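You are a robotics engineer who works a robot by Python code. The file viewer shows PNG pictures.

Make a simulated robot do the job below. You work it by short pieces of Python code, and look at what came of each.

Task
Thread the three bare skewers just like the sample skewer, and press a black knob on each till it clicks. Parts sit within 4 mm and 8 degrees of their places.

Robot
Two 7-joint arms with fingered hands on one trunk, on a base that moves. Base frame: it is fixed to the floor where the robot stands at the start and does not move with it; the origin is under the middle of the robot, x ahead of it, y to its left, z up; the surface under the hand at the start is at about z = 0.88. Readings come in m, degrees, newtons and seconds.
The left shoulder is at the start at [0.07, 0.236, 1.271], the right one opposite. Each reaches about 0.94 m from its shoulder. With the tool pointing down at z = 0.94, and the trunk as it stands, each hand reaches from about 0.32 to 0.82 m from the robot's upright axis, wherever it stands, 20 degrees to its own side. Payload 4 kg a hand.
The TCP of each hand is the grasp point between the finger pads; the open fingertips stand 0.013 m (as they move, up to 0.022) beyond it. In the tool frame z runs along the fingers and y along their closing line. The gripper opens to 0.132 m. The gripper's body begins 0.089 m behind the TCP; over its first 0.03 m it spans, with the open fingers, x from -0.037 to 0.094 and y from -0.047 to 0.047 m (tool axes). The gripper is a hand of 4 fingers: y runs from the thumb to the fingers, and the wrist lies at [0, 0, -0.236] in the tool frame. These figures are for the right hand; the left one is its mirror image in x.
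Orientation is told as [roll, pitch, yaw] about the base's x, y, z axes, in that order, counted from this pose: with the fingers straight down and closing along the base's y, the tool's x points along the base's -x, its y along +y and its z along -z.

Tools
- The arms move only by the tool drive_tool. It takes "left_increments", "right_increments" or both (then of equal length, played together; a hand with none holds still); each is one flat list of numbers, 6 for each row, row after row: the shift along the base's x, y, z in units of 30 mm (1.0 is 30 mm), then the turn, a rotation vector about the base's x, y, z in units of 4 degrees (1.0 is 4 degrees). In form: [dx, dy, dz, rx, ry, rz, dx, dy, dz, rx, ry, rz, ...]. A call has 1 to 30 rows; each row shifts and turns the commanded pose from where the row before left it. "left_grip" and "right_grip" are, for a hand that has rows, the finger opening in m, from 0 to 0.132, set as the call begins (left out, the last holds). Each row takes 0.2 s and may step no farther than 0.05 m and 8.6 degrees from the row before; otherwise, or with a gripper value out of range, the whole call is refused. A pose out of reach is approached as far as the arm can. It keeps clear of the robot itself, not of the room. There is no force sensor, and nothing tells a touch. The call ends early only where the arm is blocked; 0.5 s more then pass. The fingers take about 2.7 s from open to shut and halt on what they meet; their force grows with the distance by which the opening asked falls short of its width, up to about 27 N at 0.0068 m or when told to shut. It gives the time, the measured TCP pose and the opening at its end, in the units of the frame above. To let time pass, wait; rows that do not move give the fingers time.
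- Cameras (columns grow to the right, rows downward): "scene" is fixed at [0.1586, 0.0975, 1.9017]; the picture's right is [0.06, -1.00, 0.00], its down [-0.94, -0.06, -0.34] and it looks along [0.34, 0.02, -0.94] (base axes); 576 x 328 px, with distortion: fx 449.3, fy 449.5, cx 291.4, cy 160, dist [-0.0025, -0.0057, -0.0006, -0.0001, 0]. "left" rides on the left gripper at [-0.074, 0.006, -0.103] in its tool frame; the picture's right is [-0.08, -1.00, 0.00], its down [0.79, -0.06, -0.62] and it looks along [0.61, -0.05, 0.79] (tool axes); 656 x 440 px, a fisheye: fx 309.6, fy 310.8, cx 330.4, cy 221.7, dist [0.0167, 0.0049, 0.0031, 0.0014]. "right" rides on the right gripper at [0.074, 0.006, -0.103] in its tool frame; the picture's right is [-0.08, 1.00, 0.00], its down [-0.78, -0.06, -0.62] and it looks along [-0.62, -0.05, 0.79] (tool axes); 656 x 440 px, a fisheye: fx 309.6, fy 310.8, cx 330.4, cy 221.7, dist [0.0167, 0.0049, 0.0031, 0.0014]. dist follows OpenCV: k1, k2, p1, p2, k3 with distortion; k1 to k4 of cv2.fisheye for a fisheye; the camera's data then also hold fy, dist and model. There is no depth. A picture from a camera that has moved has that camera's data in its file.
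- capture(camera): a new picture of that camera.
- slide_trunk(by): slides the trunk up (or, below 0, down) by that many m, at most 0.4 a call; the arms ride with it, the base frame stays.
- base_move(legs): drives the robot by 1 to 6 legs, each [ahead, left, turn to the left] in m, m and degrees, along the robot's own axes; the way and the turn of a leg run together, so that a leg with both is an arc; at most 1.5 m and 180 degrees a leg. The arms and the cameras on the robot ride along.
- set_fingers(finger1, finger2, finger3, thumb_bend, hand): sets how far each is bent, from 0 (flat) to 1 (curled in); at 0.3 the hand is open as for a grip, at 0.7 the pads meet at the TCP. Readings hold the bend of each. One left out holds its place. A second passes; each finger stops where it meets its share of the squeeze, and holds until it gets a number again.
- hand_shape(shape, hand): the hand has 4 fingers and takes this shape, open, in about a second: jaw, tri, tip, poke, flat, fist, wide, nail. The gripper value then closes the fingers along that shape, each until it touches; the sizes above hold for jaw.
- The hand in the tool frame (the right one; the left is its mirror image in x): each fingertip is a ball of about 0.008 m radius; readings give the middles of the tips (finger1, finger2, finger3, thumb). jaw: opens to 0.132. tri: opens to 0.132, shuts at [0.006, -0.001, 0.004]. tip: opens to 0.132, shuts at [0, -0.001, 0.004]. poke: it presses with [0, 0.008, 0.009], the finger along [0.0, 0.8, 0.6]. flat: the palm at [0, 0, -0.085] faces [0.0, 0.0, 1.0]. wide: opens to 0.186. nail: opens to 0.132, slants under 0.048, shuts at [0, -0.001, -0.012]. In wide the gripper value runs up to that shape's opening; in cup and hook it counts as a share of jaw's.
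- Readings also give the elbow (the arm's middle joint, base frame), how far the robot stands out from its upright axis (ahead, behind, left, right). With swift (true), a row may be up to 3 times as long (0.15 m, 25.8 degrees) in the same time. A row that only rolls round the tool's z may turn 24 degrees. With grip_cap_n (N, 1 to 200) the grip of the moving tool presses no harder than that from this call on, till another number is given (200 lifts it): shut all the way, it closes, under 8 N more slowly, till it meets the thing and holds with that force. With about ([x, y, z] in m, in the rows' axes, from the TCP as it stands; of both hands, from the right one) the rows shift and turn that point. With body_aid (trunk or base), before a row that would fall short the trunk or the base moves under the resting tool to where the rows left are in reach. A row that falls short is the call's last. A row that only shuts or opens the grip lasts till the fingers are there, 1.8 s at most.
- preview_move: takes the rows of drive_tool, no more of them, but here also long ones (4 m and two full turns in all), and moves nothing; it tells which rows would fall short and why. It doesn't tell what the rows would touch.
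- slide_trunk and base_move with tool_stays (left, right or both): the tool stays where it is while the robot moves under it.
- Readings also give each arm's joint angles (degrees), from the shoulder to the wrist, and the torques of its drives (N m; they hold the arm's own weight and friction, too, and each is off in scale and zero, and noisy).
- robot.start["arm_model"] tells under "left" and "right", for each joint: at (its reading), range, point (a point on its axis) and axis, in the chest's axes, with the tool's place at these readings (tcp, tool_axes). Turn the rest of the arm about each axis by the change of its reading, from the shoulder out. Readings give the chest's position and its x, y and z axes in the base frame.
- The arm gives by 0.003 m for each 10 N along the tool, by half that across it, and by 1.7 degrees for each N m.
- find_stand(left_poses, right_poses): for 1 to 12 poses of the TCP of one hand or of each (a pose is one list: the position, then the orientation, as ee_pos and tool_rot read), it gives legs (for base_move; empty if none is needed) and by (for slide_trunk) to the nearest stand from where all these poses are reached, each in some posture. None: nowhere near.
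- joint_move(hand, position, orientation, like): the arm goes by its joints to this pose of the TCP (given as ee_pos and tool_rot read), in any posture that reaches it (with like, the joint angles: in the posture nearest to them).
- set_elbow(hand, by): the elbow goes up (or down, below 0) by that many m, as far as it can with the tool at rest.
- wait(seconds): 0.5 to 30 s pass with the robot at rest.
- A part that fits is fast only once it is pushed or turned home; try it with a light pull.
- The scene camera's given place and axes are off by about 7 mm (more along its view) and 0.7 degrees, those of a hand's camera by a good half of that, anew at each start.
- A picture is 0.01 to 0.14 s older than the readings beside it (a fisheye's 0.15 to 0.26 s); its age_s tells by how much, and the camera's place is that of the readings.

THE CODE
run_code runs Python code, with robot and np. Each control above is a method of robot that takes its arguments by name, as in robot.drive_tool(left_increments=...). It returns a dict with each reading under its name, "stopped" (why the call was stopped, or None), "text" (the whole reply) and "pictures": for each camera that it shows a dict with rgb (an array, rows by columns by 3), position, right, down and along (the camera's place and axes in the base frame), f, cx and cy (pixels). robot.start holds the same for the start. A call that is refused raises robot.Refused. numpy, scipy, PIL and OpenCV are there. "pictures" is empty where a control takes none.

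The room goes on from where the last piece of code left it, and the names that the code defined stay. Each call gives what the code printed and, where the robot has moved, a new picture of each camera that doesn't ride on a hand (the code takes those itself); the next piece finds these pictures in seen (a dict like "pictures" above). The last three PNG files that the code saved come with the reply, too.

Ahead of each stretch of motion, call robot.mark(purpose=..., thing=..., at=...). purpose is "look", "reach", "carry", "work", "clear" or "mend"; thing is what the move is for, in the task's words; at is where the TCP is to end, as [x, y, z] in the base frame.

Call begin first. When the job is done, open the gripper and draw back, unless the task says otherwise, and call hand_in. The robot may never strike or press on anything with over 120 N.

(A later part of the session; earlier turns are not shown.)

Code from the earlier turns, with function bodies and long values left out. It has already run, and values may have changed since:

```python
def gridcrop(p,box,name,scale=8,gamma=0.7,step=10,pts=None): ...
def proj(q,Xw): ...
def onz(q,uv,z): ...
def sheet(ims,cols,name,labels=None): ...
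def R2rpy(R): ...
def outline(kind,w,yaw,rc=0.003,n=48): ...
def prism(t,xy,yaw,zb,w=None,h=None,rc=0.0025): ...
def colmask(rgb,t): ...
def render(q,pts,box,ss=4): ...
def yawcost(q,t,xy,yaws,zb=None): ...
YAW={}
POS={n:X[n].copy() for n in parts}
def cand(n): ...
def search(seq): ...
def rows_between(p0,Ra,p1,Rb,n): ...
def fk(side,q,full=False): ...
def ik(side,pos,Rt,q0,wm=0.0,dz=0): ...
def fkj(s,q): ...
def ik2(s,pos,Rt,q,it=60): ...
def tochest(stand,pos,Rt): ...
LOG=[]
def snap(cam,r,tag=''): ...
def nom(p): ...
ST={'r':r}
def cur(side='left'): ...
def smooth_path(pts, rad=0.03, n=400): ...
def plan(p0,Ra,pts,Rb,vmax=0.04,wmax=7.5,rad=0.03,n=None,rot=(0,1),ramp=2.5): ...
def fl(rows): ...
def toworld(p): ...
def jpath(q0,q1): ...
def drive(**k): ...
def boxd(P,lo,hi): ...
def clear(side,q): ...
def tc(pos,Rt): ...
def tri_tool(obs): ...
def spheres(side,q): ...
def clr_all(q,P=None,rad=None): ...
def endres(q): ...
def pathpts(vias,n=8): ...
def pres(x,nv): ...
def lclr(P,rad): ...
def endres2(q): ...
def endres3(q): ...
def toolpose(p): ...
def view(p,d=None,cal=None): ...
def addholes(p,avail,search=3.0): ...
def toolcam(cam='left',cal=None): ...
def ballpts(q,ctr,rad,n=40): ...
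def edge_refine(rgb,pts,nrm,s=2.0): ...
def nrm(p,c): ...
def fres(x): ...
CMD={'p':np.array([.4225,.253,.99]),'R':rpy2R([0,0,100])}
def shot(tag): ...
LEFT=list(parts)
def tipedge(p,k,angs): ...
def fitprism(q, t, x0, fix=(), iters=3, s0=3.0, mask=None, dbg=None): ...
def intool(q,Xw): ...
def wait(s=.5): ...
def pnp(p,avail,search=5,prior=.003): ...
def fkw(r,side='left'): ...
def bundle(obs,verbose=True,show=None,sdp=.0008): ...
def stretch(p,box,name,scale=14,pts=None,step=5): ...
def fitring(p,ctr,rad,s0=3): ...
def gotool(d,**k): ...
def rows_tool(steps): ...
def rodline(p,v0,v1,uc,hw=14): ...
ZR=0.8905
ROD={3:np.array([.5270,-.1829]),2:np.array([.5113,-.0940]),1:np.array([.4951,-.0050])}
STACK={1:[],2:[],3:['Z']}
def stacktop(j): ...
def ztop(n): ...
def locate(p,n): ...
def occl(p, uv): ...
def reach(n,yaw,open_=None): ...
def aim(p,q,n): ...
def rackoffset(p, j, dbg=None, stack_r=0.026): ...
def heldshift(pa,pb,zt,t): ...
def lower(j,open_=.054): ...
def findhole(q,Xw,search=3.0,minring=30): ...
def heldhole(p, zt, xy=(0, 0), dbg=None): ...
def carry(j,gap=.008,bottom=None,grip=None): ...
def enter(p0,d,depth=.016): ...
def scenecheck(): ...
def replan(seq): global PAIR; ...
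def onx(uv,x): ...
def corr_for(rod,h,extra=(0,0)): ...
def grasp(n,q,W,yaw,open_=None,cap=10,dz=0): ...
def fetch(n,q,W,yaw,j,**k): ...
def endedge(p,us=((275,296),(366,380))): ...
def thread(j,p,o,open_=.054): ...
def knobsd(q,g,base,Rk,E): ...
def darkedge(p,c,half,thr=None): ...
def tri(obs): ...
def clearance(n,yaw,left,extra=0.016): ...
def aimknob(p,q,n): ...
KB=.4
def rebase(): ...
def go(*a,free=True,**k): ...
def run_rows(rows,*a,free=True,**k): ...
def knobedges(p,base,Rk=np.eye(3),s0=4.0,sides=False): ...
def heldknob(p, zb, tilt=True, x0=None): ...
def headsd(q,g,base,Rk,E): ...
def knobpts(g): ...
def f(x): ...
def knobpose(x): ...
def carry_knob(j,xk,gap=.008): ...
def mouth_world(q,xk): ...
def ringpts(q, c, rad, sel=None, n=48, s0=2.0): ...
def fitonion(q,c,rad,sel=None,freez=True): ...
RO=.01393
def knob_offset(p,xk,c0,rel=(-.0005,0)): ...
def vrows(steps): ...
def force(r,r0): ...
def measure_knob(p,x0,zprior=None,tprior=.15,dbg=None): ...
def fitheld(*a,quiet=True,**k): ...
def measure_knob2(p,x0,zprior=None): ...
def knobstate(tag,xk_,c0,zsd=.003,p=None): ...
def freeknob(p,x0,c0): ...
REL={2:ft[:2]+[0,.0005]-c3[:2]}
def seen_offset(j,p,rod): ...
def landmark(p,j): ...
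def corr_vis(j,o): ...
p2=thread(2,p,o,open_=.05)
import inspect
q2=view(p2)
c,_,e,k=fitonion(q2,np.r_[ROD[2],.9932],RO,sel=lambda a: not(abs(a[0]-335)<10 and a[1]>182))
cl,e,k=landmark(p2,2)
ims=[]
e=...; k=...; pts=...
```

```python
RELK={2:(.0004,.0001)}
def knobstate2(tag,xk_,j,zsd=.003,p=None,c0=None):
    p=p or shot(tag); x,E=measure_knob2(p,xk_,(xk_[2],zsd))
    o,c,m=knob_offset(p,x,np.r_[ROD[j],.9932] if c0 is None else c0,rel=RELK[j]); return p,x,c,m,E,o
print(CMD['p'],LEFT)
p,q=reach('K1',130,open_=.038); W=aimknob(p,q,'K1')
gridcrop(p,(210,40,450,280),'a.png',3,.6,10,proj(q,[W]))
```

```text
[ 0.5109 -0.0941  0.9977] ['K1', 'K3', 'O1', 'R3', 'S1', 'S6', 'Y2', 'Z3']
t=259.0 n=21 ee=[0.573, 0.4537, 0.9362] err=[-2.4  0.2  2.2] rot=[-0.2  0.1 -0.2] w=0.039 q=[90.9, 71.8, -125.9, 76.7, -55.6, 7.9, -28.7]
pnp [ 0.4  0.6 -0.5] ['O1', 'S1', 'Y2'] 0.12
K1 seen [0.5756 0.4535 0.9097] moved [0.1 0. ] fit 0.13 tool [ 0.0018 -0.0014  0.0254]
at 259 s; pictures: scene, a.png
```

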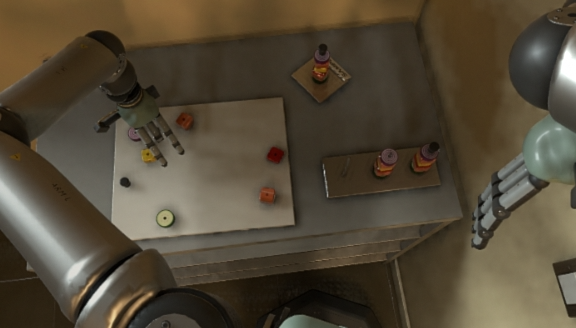

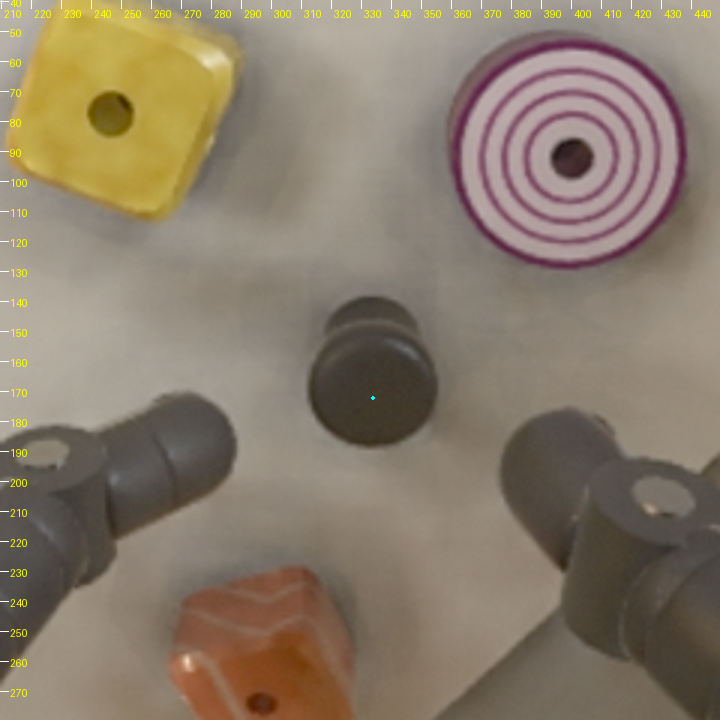

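```python
p=grasp('K1',q,W,130,open_=.038,cap=14)
xk,E=measure_knob2(p,[-.001,-.001,.014,.05,0],(.0138,.002)); print(xk)
gridcrop(p,(270,130,400,240),'a.png',7,.5,10,E)
```

```text
t=260.5 n=5 ee=[0.5747, 0.4529, 0.9018] err=[-0.7 -0.2 -1. ] rot=[-0.2  0.1 -0.2] w=0.039 q=[82.5, 69.2, -121.3, 72.4, -52.2, 8.2, -29.3]
t=262.4 n=1 ee=[0.5762, 0.453, 0.901] err=[ 1.1 -0.  -1.4] rot=[-0.2  0.1 -0.2] w=0.0169 tq=[13.02, 1.86, 8.42, -0.07, 0.03, 0.09, 0.06]
wait t=262.9 ee=[0.5762, 0.4529, 0.9011] err=[ 1.1 -0.1 -1.3] rot=[-0.2  0.1 -0.2] w=0.0165 q=[82.4, 69.1, -121.3, 72.2, -52.1, 8.3, -29.3]
pnp [-0.4 -0.8  0.5] ['O1', 'S1', 'Y2'] 0.22 miss [-0.2 -0.7 -0.4]
mouth [-0.  -1.4 13.7] tilt [ 5.1 -2.1] sd [0.1 0.1 0.3] [0.3 0.6] cost 12.3
[-0.     -0.0014  0.0137  0.0891 -0.0364]
at 263 s; pictures: scene, a.png
```

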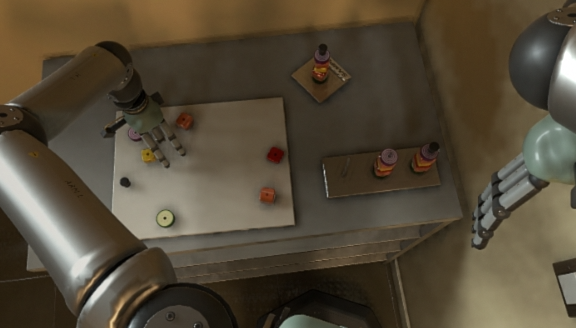

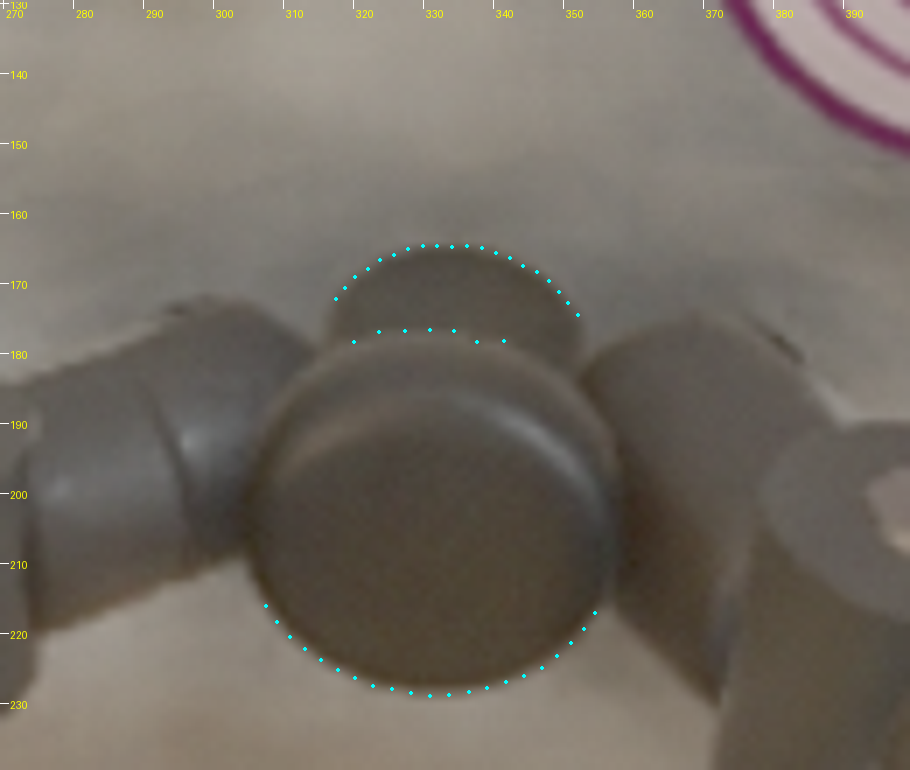

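```python
p,q=carry_knob(2,xk,gap=.0065); rfree=ST['r']
p,xk,c,m,E,o=knobstate2('',xk,2,p=p)
cl,e,k=landmark(p,2); print('landmark',cl,e,k,'rod by REL - mouth',((cl[:2]+REL[2]-m[:2])*1000).round(1))
q=view(p)
gridcrop(p,(270,90,400,240),'a.png',6,.6,10,np.r_[E,proj(q,[c,[*(c[:2]+RELK[2]),c[2]+.01],[*(c[:2]+RELK[2]),c[2]+.022]])])
```

```text
t=268.2 n=23 ee=[0.5131, -0.0922, 1.0362] err=[ 1.8  0.5 -0.1] rot=[-0.2  0.1  0.4] w=0.0164 q=[96.9, 15.5, -113.0, 90.1, -66.9, 11.4, 9.2]
mouth [ 0.2 -1.5 13.8] tilt [ 4.9 -2.3] sd [0.1 0.1 0.2] [0.4 0.5] cost 24.7
onion [ 0.5106 -0.0928  0.9924] 0.06 37 mouth [ 0.5133 -0.0929  1.023 ] rod-mouth [-2.3  0.2] mouth above onion 30.6
landmark [ 0.527  -0.1804  0.9922] 0.56 31 rod by REL - mouth [-2.4  0.6]
at 268 s; pictures: scene, a.png
```

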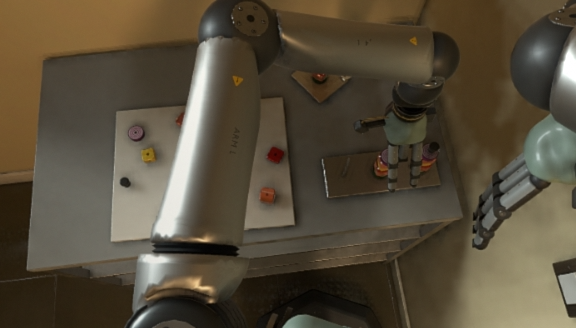

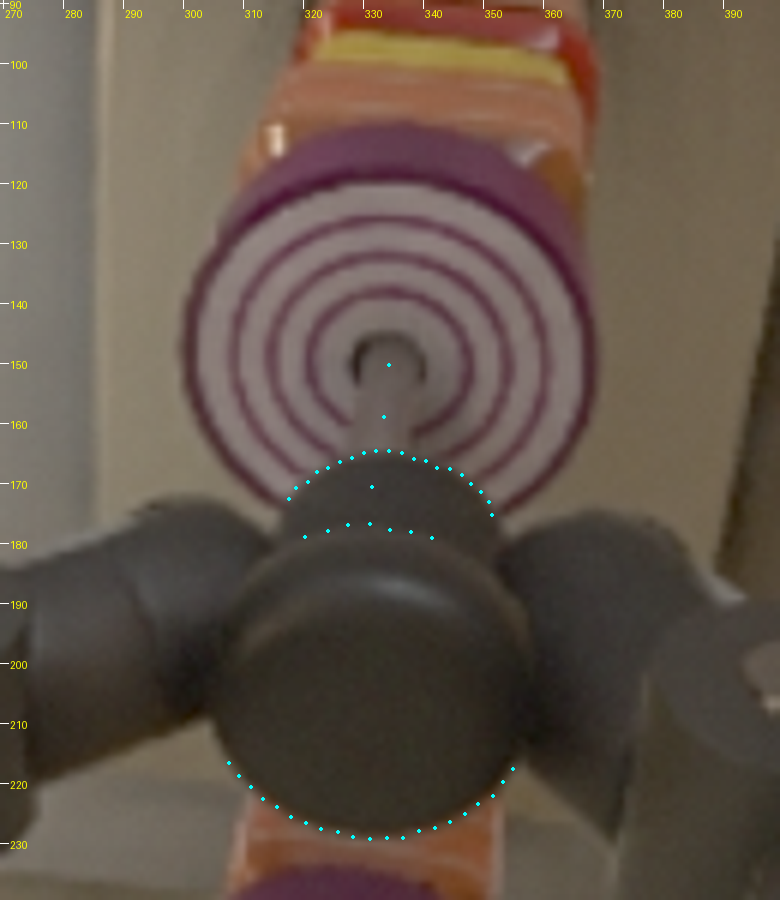

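```python
print(CMD['p'],KB)
ee=np.array(ST['r']['left_ee_pos']); tgt=ee+[-.0023,.0003,-.0052]-np.array([.0003,.0002,0])
d=tgt-CMD['p']; print(d*1000)
r=run_rows(vrows([d*[.6,.6,.5],d*[.4,.4,.5],[0,0,0],[0,0,0]]),free=False); rfree=r
p,xk,c,m,E,o=knobstate2('lowK',xk,2)
cl,e,k=landmark(p,2); print('landmark',cl,e,k,'rod by REL - mouth',((cl[:2]+REL[2]-m[:2])*1000).round(1))
q=view(p)
gridcrop(p,(270,90,400,240),'a.png',6,.6,10,np.r_[E,proj(q,[c,[*(c[:2]+RELK[2]),c[2]+.01],[*(c[:2]+RELK[2]),c[2]+.022]])])
```

```text
[ 0.512  -0.0925  1.0362] 0.4
[-1.5415  0.3997 -5.2436]
t=269.1 n=4 ee=[0.5122, -0.0927, 1.0317] err=[ 1.7 -0.6  0.7] rot=[-0.1  0.1 -0.2] w=0.0164 tq=[20.49, 0.06, 10.96, 0.73, 0.18, 0.27, 0.08]
mouth [ 0.3 -1.5 13.9] tilt [ 5.3 -2.2] sd [0.1 0.1 0.2] [0.4 0.5] cost 25.5
onion [ 0.5112 -0.0937  0.9935] 0.07 32 mouth [ 0.5123 -0.0929  1.0176] rod-mouth [-0.7 -0.7] mouth above onion 24.1
landmark [ 0.5275 -0.1816  0.9931] 0.78 32 rod by REL - mouth [-0.8 -0.7]
at 269 s; pictures: scene, a.png
```

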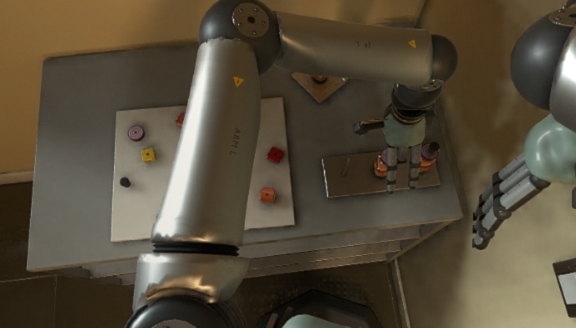

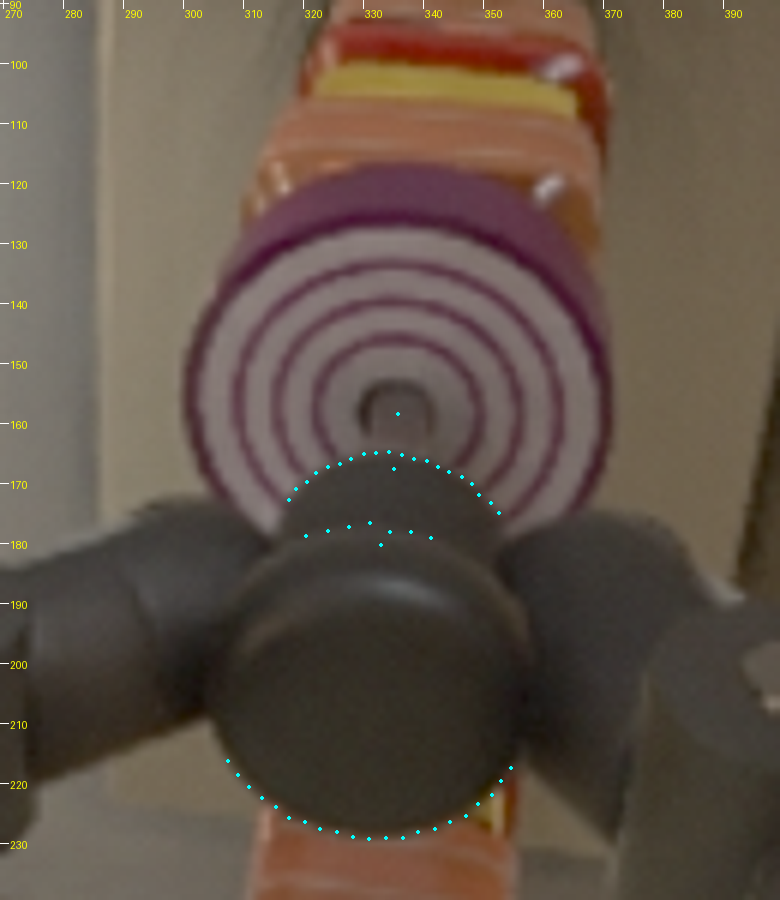

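```python
robot.mark(purpose='work',thing='black knob',at=[.5115,-.0933,1.014])
r=run_rows(vrows([[-.0005,-.0008,-.0008],[0,0,-.0022],[0,0,-.0025],[0,0,-.002],[0,0,0],[0,0,0]]),free=False)
print('force',force(r,rfree).round(1))
p,xk2,c,m,E,o=knobstate2('inK',xk,2)
q=view(p)
gridcrop(p,(270,90,400,240),'a.png',6,.6,10,np.r_[E,proj(q,[c,[*(c[:2]+RELK[2]),c[2]+.01],[*(c[:2]+RELK[2]),c[2]+.022]])])
```

```text
t=270.4 n=6 ee=[0.5112, -0.093, 1.0241] err=[ 1.2 -0.1  0.6] rot=[-0.1  0.1 -0.2] w=0.0164 tq=[20.74, -0.26, 11.5, 0.63, 0.22, 0.27, 0.01]
force [-0.   0.2 -1. ]
mouth [ 0.4 -1.4 13.8] tilt [ 4.9 -2. ] sd [0.1 0.1 0.2] [0.4 0.5] cost 37.6
onion [ 0.5111 -0.0932  0.9931] 0.44 28 mouth [ 0.5113 -0.0935  1.0102] rod-mouth [0.1 0.4] mouth above onion 17.1
at 270 s; pictures: scene, a.png
```

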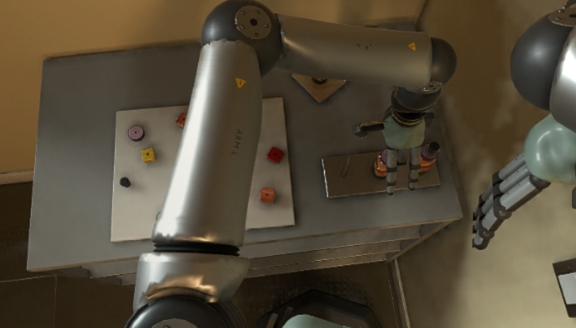

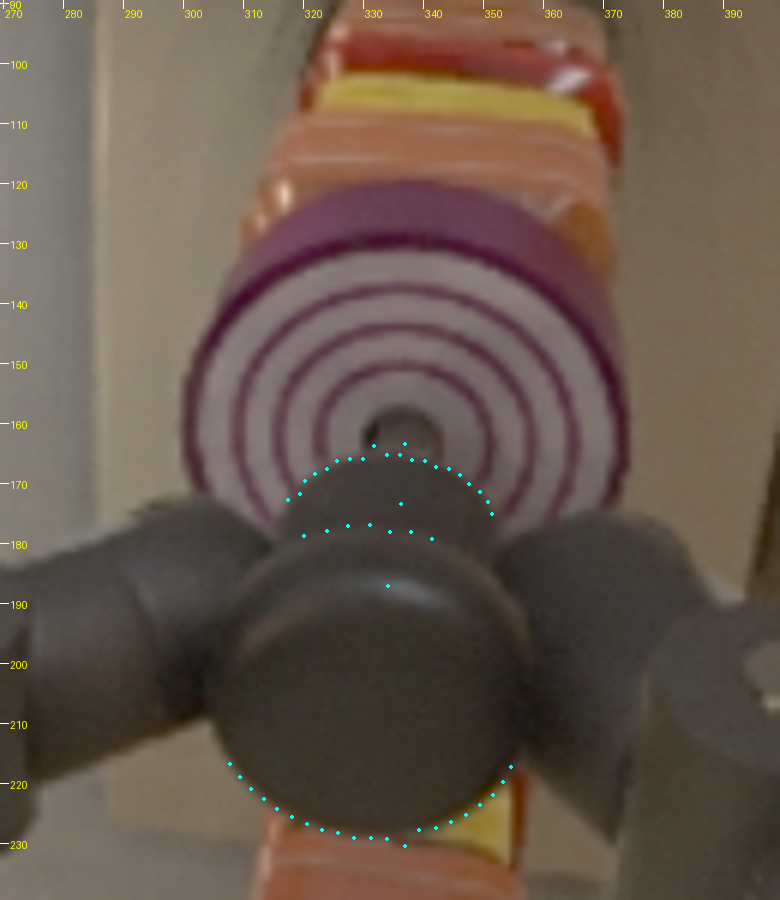

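```python
r=run_rows(vrows([[0,0,-.003]]*5+[[0,0,-.002],[0,0,-.001],[0,0,0]]),grip=0.0,cap=24,free=False,check=False)
print('force',force(r,rfree).round(1))
p,xk2,c,m,E,o=knobstate2('pressK',xk+[0,0,-.002,0,0],2); P_press=p
q=view(p)
gridcrop(p,(270,90,400,250),'a.png',6,.6,10,np.r_[E,proj(q,[c])])
```

```text
t=272.3 n=8 ee=[0.5107, -0.0935, 1.0139] err=[ 0.7 -0.6  8.4] rot=[-0.3 -0.1 -0.1] w=0.016 tq=[13.35, -1.85, 4.04, 0.24, 0.24, -0.25, 0.01]
force [-1.1  0.6 20. ]
mouth [ 0.1 -0.2 11.6] tilt [ 4.8 -4.9] sd [0.1 0.1 0.2] [0.4 0.5] cost 26.2
onion [ 0.5104 -0.093   0.9933] 0.06 22 mouth [ 0.5106 -0.0936  1.0018] rod-mouth [0.2 0.7] mouth above onion 8.5
at 272 s; pictures: scene, a.png
```

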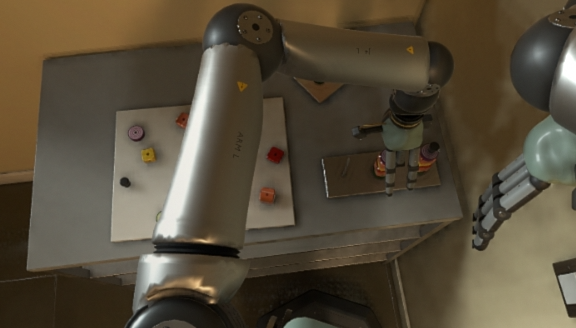

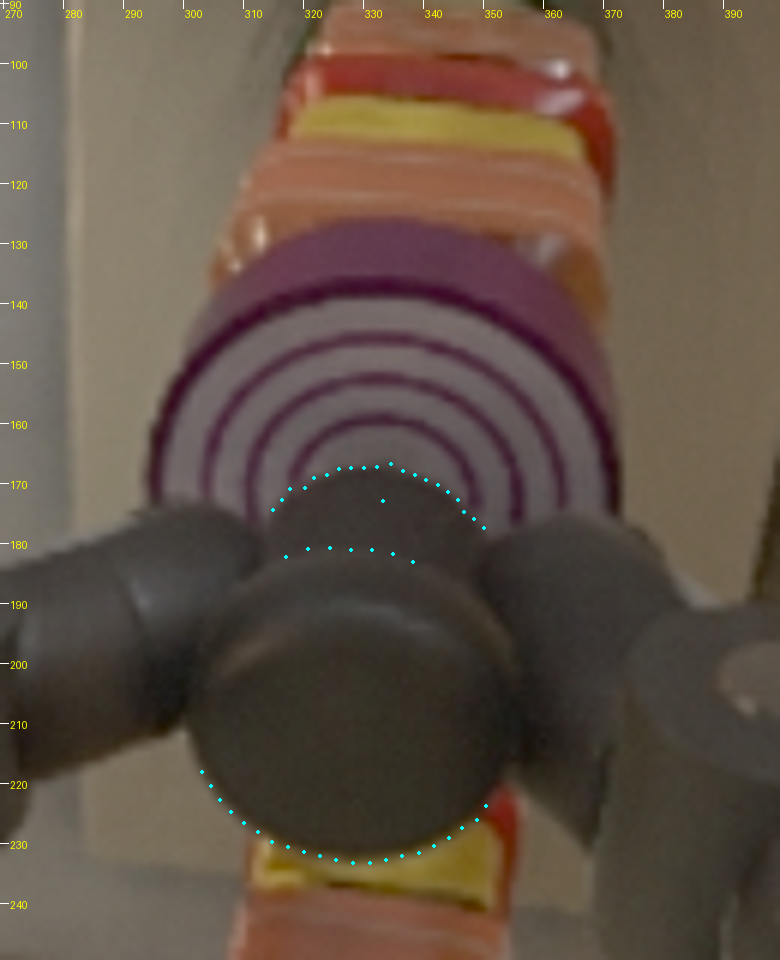

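```python
r=run_rows(vrows([[0,0,.005],[0,0,.004],[0,0,.003],[0,0,.0015],[0,0,0]]),free=False,check=False)
print('force',force(r,rfree).round(1))
p,xk3,c,m,E,o=knobstate2('pullK',xk2+[0,0,.001,0,0],2)
sheet([np.array(gridcrop(a,(285,120,385,245),None,5,.6,10)) for a in (P_press,p)],2,'a.png')
```

```text
t=273.4 n=5 ee=[0.5097, -0.0938, 1.016] err=[-0.3 -0.9 -3. ] rot=[-0.1  0.2 -0.2] w=0.0141 tq=[23.91, -0.42, 13.27, -0.04, -0.25, 0.56, 0.01]
force [ 0.3 -1.5 -9.3]
mouth [ 0.8 -1.3 15.8] tilt [  5.1 -10.3] sd [0.1 0.1 0.2] [0.5 0.4] cost 36.1
onion [ 0.5103 -0.0942  0.9933] 0.04 23 mouth [ 0.5105 -0.0951  1.0003] rod-mouth [0.2 1. ] mouth above onion 7.0
at 273 s; pictures: scene, a.png
```

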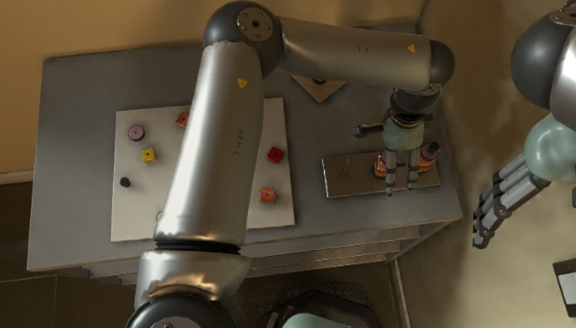

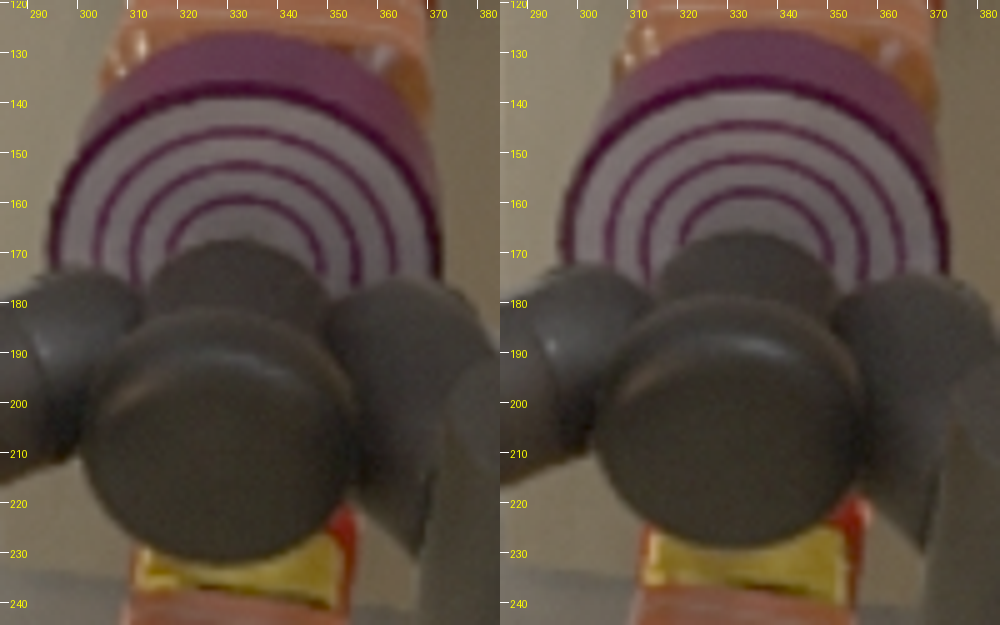

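```python
robot.mark(purpose='clear',thing='black knob',at=[.510,-.094,1.058])
r=run_rows(vrows([[0,0,-.003]]),grip=.054,free=False,check=False,cap=10); r=wait(); STACK[2].append('K')
p=shot('relK'); x_,c,m,E=freeknob(p,[0,0,.0145,.06,-.02],c)
gridcrop(p,(240,90,430,260),'a.png',4,.6,10,E); print(STACK, r['left_grip_width'])
```

```text
t=274.2 n=1 ee=[0.5098, -0.0936, 1.0163] err=[-0.2 -0.7  0.3] rot=[-0.1  0.1 -0.2] w=0.0175 tq=[19.89, 0.12, 10.46, 1.09, 0.22, 0.17, 0.02]
wait t=274.8 ee=[0.5097, -0.0935, 1.0158] err=[-0.3 -0.6 -0.2] rot=[-0.1  0.2 -0.3] w=0.0521 q=[94.6, 15.1, -113.7, 89.0, -65.8, 9.7, 8.2]
mouth [-0.1 -0.5 11.6] tilt [ 4.9 -0.8] sd [0.1 0.1 0.3] [0.2 0.6] cost 29.3
onion [ 0.5101 -0.0942  0.9928] 0.07 23 mouth [ 0.51   -0.0939  1.0044] rod-mouth [-0.4 -0.3] mouth above onion 11.6
lean deg [0.3 0.4] top [ 0.5101 -0.0938  1.0261]
{1: [], 2: ['Z', 'S', 'R', 'Y', 'S', 'O', 'K'], 3: ['Z', 'S', 'R', 'Y', 'S', 'O', 'K']} 0.0521
at 275 s; pictures: scene, a.png
```

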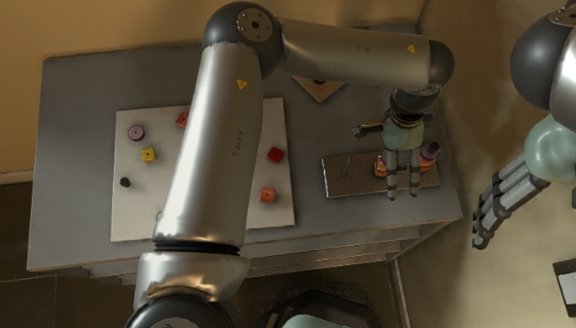

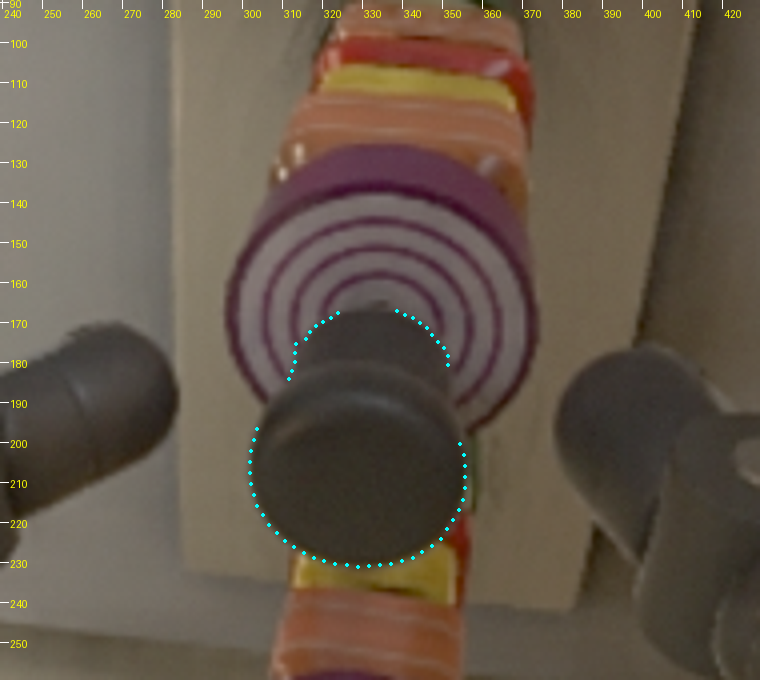

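```python
CMD['p']=np.array(ST['r']['left_ee_pos'])
p,q=reach('Z3',100,open_=.054); W=aim(p,q,'Z3')
```

```text
t=279.5 n=19 ee=[0.3681, 0.3981, 0.9344] err=[2.6 0.7 0.4] rot=[0.1 0.  0.2] w=0.0541 q=[87.8, 99.2, -124.8, 119.2, -56.5, -16.8, -50.8]
pnp [-0.   0.8 -0.5] ['Y2', 'Z3'] 0.03
Z3 seen [0.3655 0.3973 0.902 ] moved [ 0. -0.  0.] tool [0.0014 0.0021 0.0317]
at 280 s; pictures: scene
```

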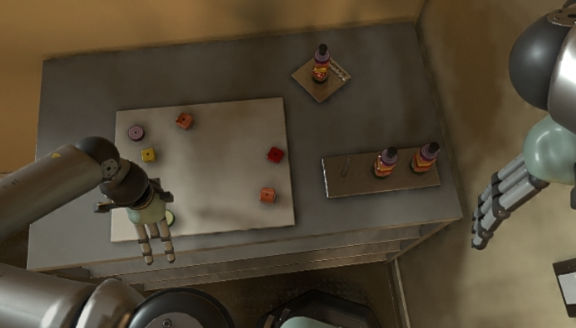

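```python
p,q,rod=fetch('Z3',q,W,100,1)
stretch(p,(300,80,365,150),'b.png',12,proj(q,[[*ROD[1],z] for z in (ZR,.92,.95)])); print(proj(q,[[*ROD[1],z] for z in (ZR,.92,.95)]))
```

```text
t=280.9 n=5 ee=[0.3642, 0.3971, 0.9027] err=[-0.6  0.2  0.6] rot=[-0.   0.2  0.3] w=0.0536 q=[84.4, 94.9, -128.7, 115.9, -48.6, -17.3, -51.5]
t=281.8 n=1 ee=[0.3648, 0.396, 0.9032] err=[ 0.2 -1.   0.9] rot=[-0.   0.2  0.2] w=0.0427 tq=[4.33, 1.44, 7.51, 3.16, 0.43, -0.2, 0.05]
wait t=282.3 ee=[0.3647, 0.396, 0.9035] err=[ 0.1 -1.   1.2] rot=[-0.   0.2  0.2] w=0.0364 q=[84.4, 94.8, -128.7, 115.9, -48.7, -17.3, -51.4]
pnp [0.  0.  0.6] ['Y2'] 0.02 miss [-0.  -1.2  2.1]
hole in tool [-0.5  0.9  2. ]
t=286.4 n=20 ee=[0.4957, -0.0051, 1.0389] err=[-0.4 -0.4 -1.1] rot=[-0.   0.1  0.2] w=0.0347 q=[99.0, 28.3, -114.4, 107.9, -68.5, 1.4, 12.5]
rod by readings [-1.4  0.2 22.9] rack edges [(0.36, 58), None, (0.89, 33)] bend [0.16, 0.6, 0.16, 0.6]
hole [-0.3  0.5  2. ] was [-0.5  0.9  2. ] offset [-1.1 -0.5]
[[330.8467  97.7881]
 [330.8783 108.1229]
 [330.9184 121.4864]]
at 286 s; pictures: scene, a.png, b.png
```

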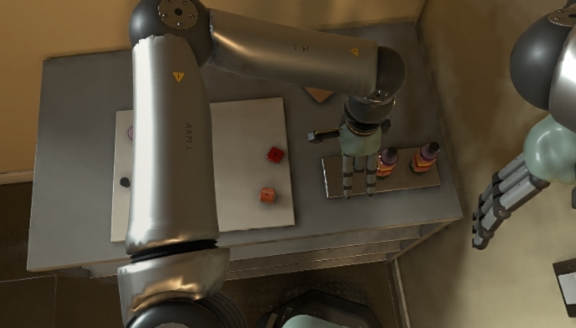

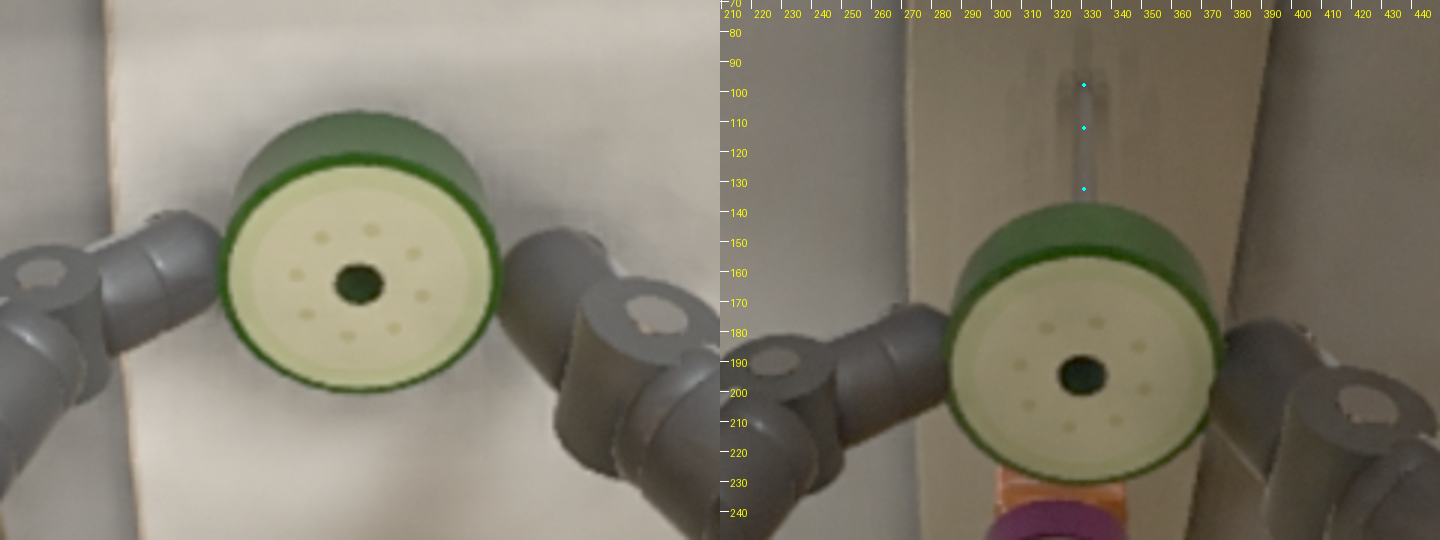

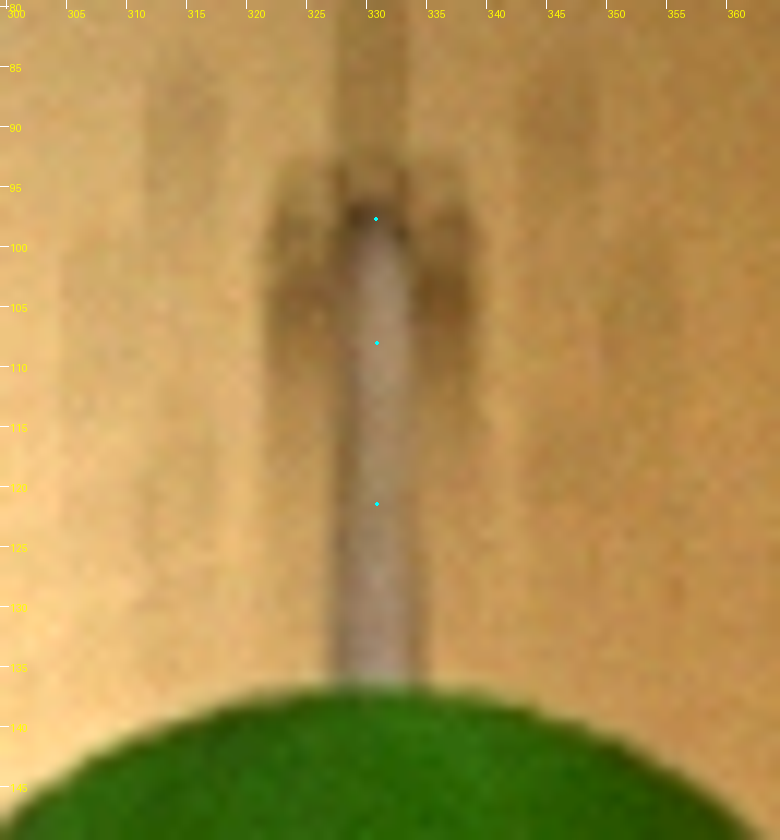

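```python
ft=np.array(onz(q,np.array([330.7,99.1]),ZR)).ravel(); print('foot',ft)
c,e,k=landmark(p,1); print('landmark',c,e,k)
REL[1]=ft[:2]+[0,.0005]-c[:2]; print('REL',REL, 'spacing',np.linalg.norm(REL[1]),np.linalg.norm(REL[2]))
# rod 2 = onion2 + RELK ; rod 3 = onion3 + (-.0002,-.0009)
print('rod1-rod2',REL[1]-np.array(RELK[2]),'rod2-rod3',REL[2]-np.array([-.0003,-.0009]))
o=seen_offset(1,p,rod)
```

```text
foot [ 0.4953 -0.0055  0.8905]
landmark [ 0.5109 -0.0936  0.9933] 0.62 31
REL {2: array([-0.016 ,  0.0881]), 1: array([-0.0156,  0.0886])} spacing 0.08992902842070136 0.0895491634458702
rod1-rod2 [-0.016   0.0885] rod2-rod3 [-0.0157  0.089 ]
landmark [ 0.5109 -0.0936  0.9933] 0.62 31 rod by landmark [-0.8  0.2 22.9] by rack/readings [-1.4 -0.  22.9] offset [-0.7 -0.4]
at 286 s; pictures: none, as the robot has not moved
```

```python
ROD[1]=np.array([.4952,-.0048])
p2=thread(1,p,o,open_=.052)
```

```text
seen [-0.7 -0.4] by command [0.1 0.2] correction [-0.5 -0.3]
t=288.3 n=6 ee=[0.4957, -0.0057, 1.022] err=[-0.4 -1.4 -1.5] rot=[-0.   0.1  0.2] w=0.0347 tq=[19.11, -0.23, 11.21, 1.02, 0.05, -0.07, 0.05]
shift in hand px [0 0] 0.97
t=290.2 n=8 ee=[0.4954, -0.0058, 0.9384] err=[-0.3 -0.8 -0.1] rot=[-0.   0.1  0.2] w=0.0347 q=[88.6, 25.1, -119.7, 99.0, -60.2, -5.9, 7.0]
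t=291.6 n=1 ee=[0.4956, -0.0054, 0.9385] err=[-0.  -0.1  0. ] rot=[-0.   0.1  0.3] w=0.0515 tq=[19.27, -0.68, 9.74, 1.76, 0.2, 0.17, -0.02]
at 292 s; pictures: scene, a.png
```

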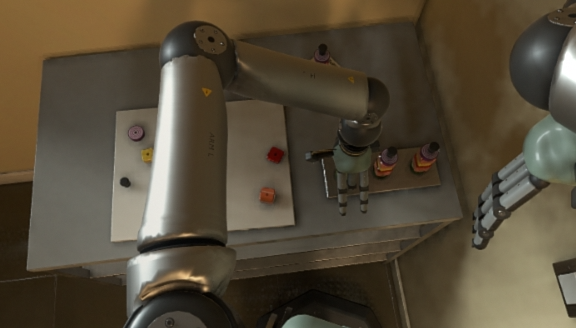

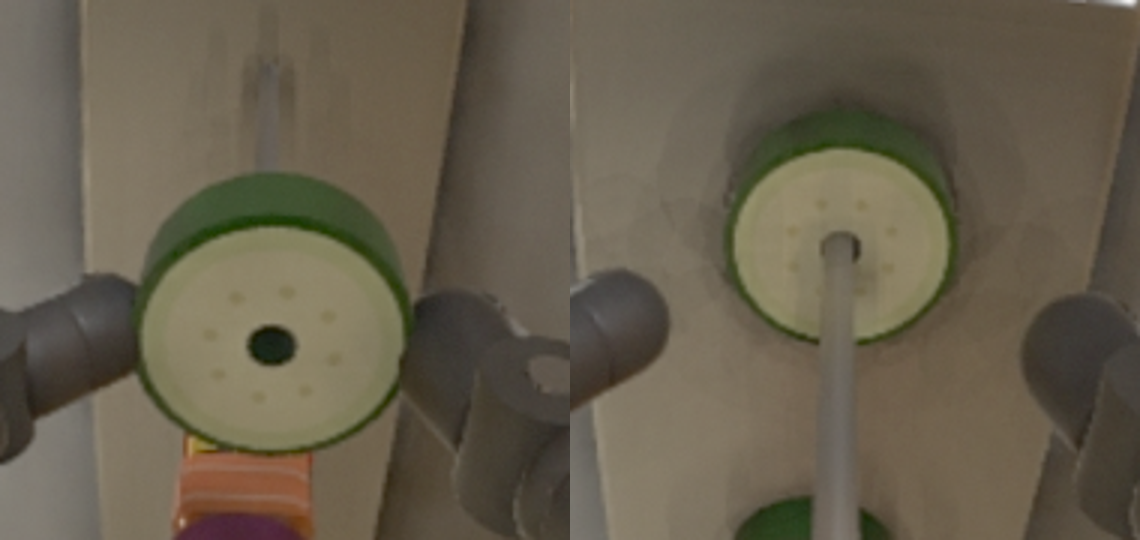

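```python
print(YAW, {k:POS[k].round(4).tolist() for k in LEFT})
p,q=reach('S6',88,open_=.049); W=aim(p,q,'S6'); print(YAW['S6'])
gridcrop(p,(210,40,450,280),'a.png',3,.6,10,proj(q,[W]))
```

```text
{'K1': 0, 'K2': 0, 'K3': 0, 'O1': 0, 'O2': 0, 'O3': 0, 'R1': np.float64(21.0), 'R2': np.float64(44.0), 'R3': np.float64(67.0), 'S1': np.float64(62.0), 'S2': np.float64(9.0), 'S3': np.float64(37.0), 'S4': np.float64(27.0), 'S5': np.float64(56.0), 'S6': np.float64(88.0), 'Y1': np.float64(27.0), 'Y2': np.float64(16.0), 'Y3': np.float64(-2.0), 'Z1': 0, 'Z2': 0, 'Z3': 0} {'K3': [0.4446, 0.5034, 0.9079], 'O1': [0.5714, 0.5021, 0.8998], 'R3': [0.5361, 0.1589, 0.8979], 'S1': [0.6079, 0.387, 0.9119], 'S6': [0.4318, 0.1699, 0.9118], 'Y2': [0.5155, 0.4607, 0.9058]}
t=294.7 n=14 ee=[0.4326, 0.1717, 0.9338] err=[ 0.8  1.8 -0.2] rot=[-0.2 -0.1  0. ] w=0.0494 q=[88.0, 56.2, -124.3, 120.2, -58.2, -18.3, -18.8]
pnp [-0.1  0.7  0.8] ['R3', 'S6'] 0.04
S6 seen [0.4318 0.1699 0.9118] moved [ 0. -0.  0.] tool [ 0.0019 -0.      0.0233]
yaw 84.0 88.0
84.0
at 295 s; pictures: scene, a.png
```

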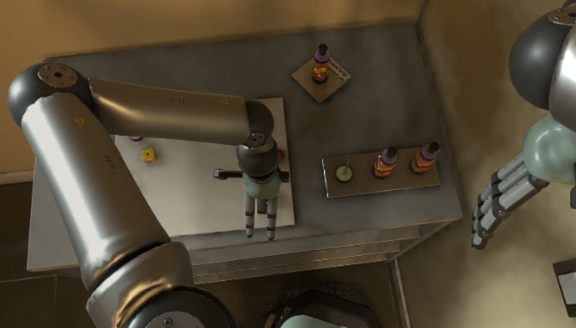

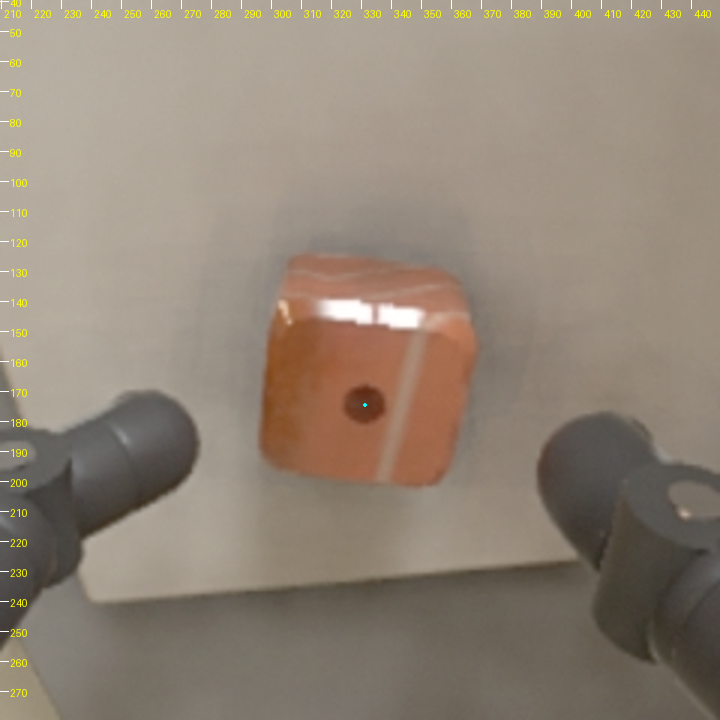

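```python
p,q,rod=fetch('S6',q,W,85,1); o=seen_offset(1,p,rod)
```

```text
t=295.9 n=4 ee=[0.4315, 0.1698, 0.9052] err=[0.1 0.1 0.1] rot=[-0.2  0.1  0.3] w=0.0494 q=[83.8, 54.7, -124.0, 116.6, -55.2, -19.8, -24.0]
t=297.6 n=1 ee=[0.4316, 0.1698, 0.9051] err=[ 0.2  0.1 -0. ] rot=[-0.2  0.1  0.3] w=0.0308 tq=[13.85, 0.19, 8.61, 3.88, 0.07, 0.12, 0.04]
wait t=298.1 ee=[0.4316, 0.1698, 0.9051] err=[ 0.2  0.1 -0. ] rot=[-0.2  0.1  0.3] w=0.0304 q=[83.8, 54.7, -124.1, 116.6, -55.2, -19.8, -24.0]
pnp [0.  0.  0.6] ['R3'] 0.01 miss [0.3 0.2 0.8]
hole in tool [ 1.2 -0.5 -5.9]
t=301.0 n=14 ee=[0.4962, -0.002, 1.0421] err=[ 1.7  1.7 -0. ] rot=[-0.   0.2 -0.3] w=0.0303 q=[98.4, 29.3, -112.9, 108.1, -69.9, 1.2, 11.5]
rod by readings [ 2.5  1.3 25.9] rack edges [(0.23, 57), None, (0.85, 36)] bend [0.22, 0.62, 0.26, 0.61]
hole [ 1.2 -0.6 -5.9] was [ 1.2 -0.5 -5.9] offset [1.3 1.6]
landmark [ 0.5107 -0.0935  0.9931] 0.61 30 rod by landmark [ 2.6  1.4 25.9] by rack/readings [ 2.5  1.  25.9] offset [1.4 1.8]
at 301 s; pictures: scene, a.png
```

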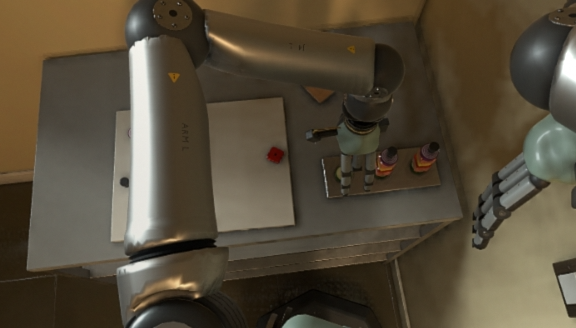

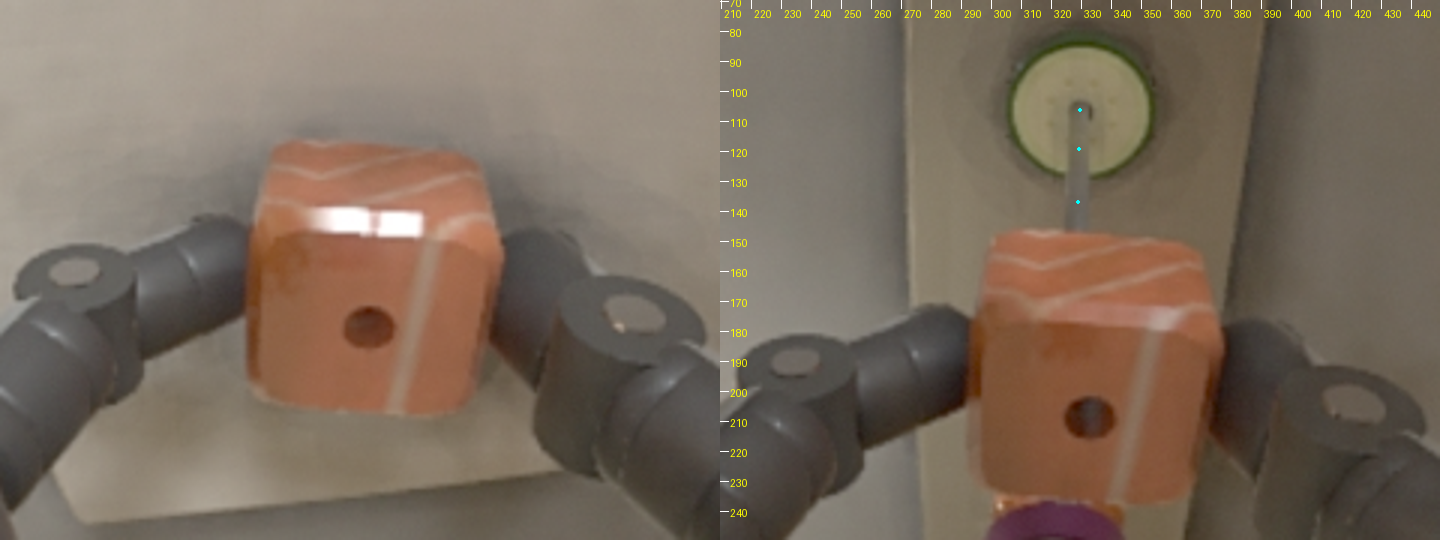

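```python
p2=thread(1,p,o,open_=.049)
```

```text
seen [1.4 1.8] by command [0.5 0.9] correction [1.2 1.6]
t=302.6 n=6 ee=[0.4933, -0.0043, 1.0255] err=[-0.5  0.1 -0.6] rot=[-0.   0.1 -0.3] w=0.0303 tq=[18.43, -0.36, 10.89, 1.22, 0.18, 0.03, 0.07]
shift in hand px [0 0] 0.9
t=304.5 n=8 ee=[0.4934, -0.0033, 0.9365] err=[-1.   0.4 -2. ] rot=[ 0.2  0.2 -0.2] w=0.0291 q=[87.8, 25.7, -118.4, 99.2, -61.3, -6.5, 6.3]
t=306.2 n=1 ee=[0.4936, -0.0035, 0.937] err=[-0.4  0.  -0.7] rot=[ 0.1  0.1 -0.2] w=0.048 tq=[19.2, -0.89, 10.01, 1.39, 0.15, 0.1, 0.0]
at 306 s; pictures: scene, a.png
```

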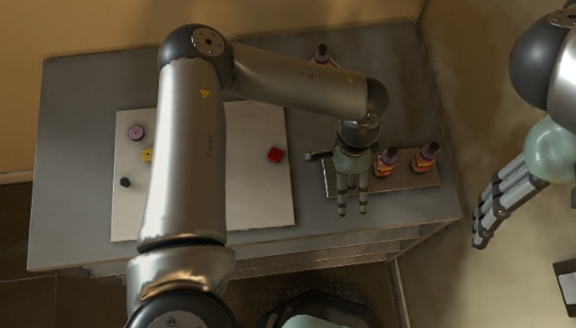

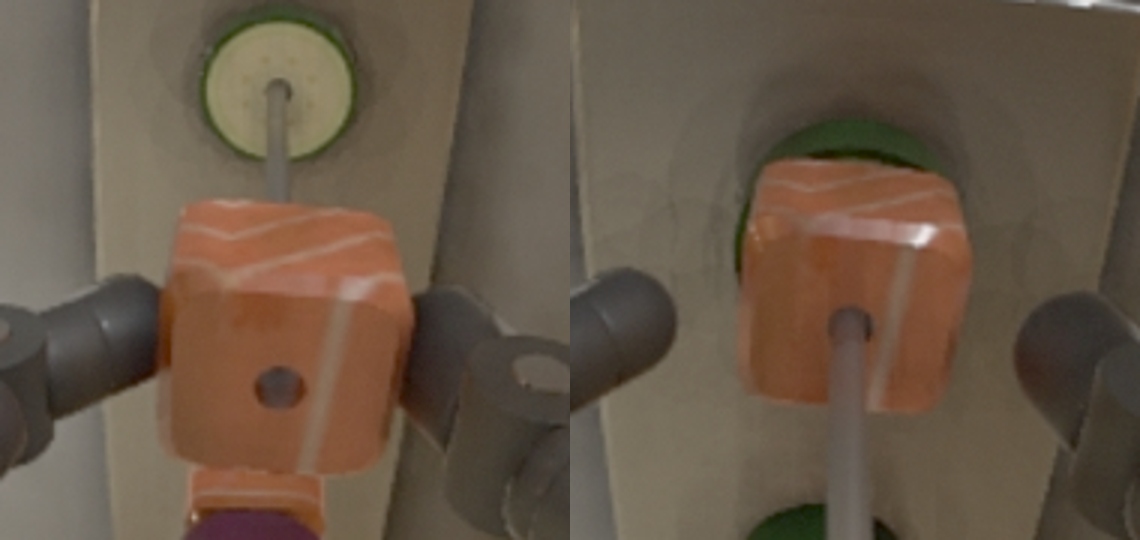

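```python
p,q=reach('R3',67,open_=.049); W=aim(p,q,'R3'); print(YAW['R3'])
gridcrop(p,(210,40,450,280),'a.png',3,.6,10,proj(q,[W]))
```

```text
t=309.4 n=14 ee=[0.5368, 0.1601, 0.9349] err=[0.7 1.2 0.9] rot=[-0.  -0.1 -0.2] w=0.0481 q=[90.3, 48.1, -123.1, 101.2, -57.4, -6.1, -47.7]
pnp [-0.5 -0.3  0.2] ['R3'] 0.01
R3 seen [0.5361 0.1589 0.8979] moved [0. 0. 0.] tool [0.0003 0.     0.0372]
yaw 67.0 67.0
67.0
at 309 s; pictures: scene, a.png
```

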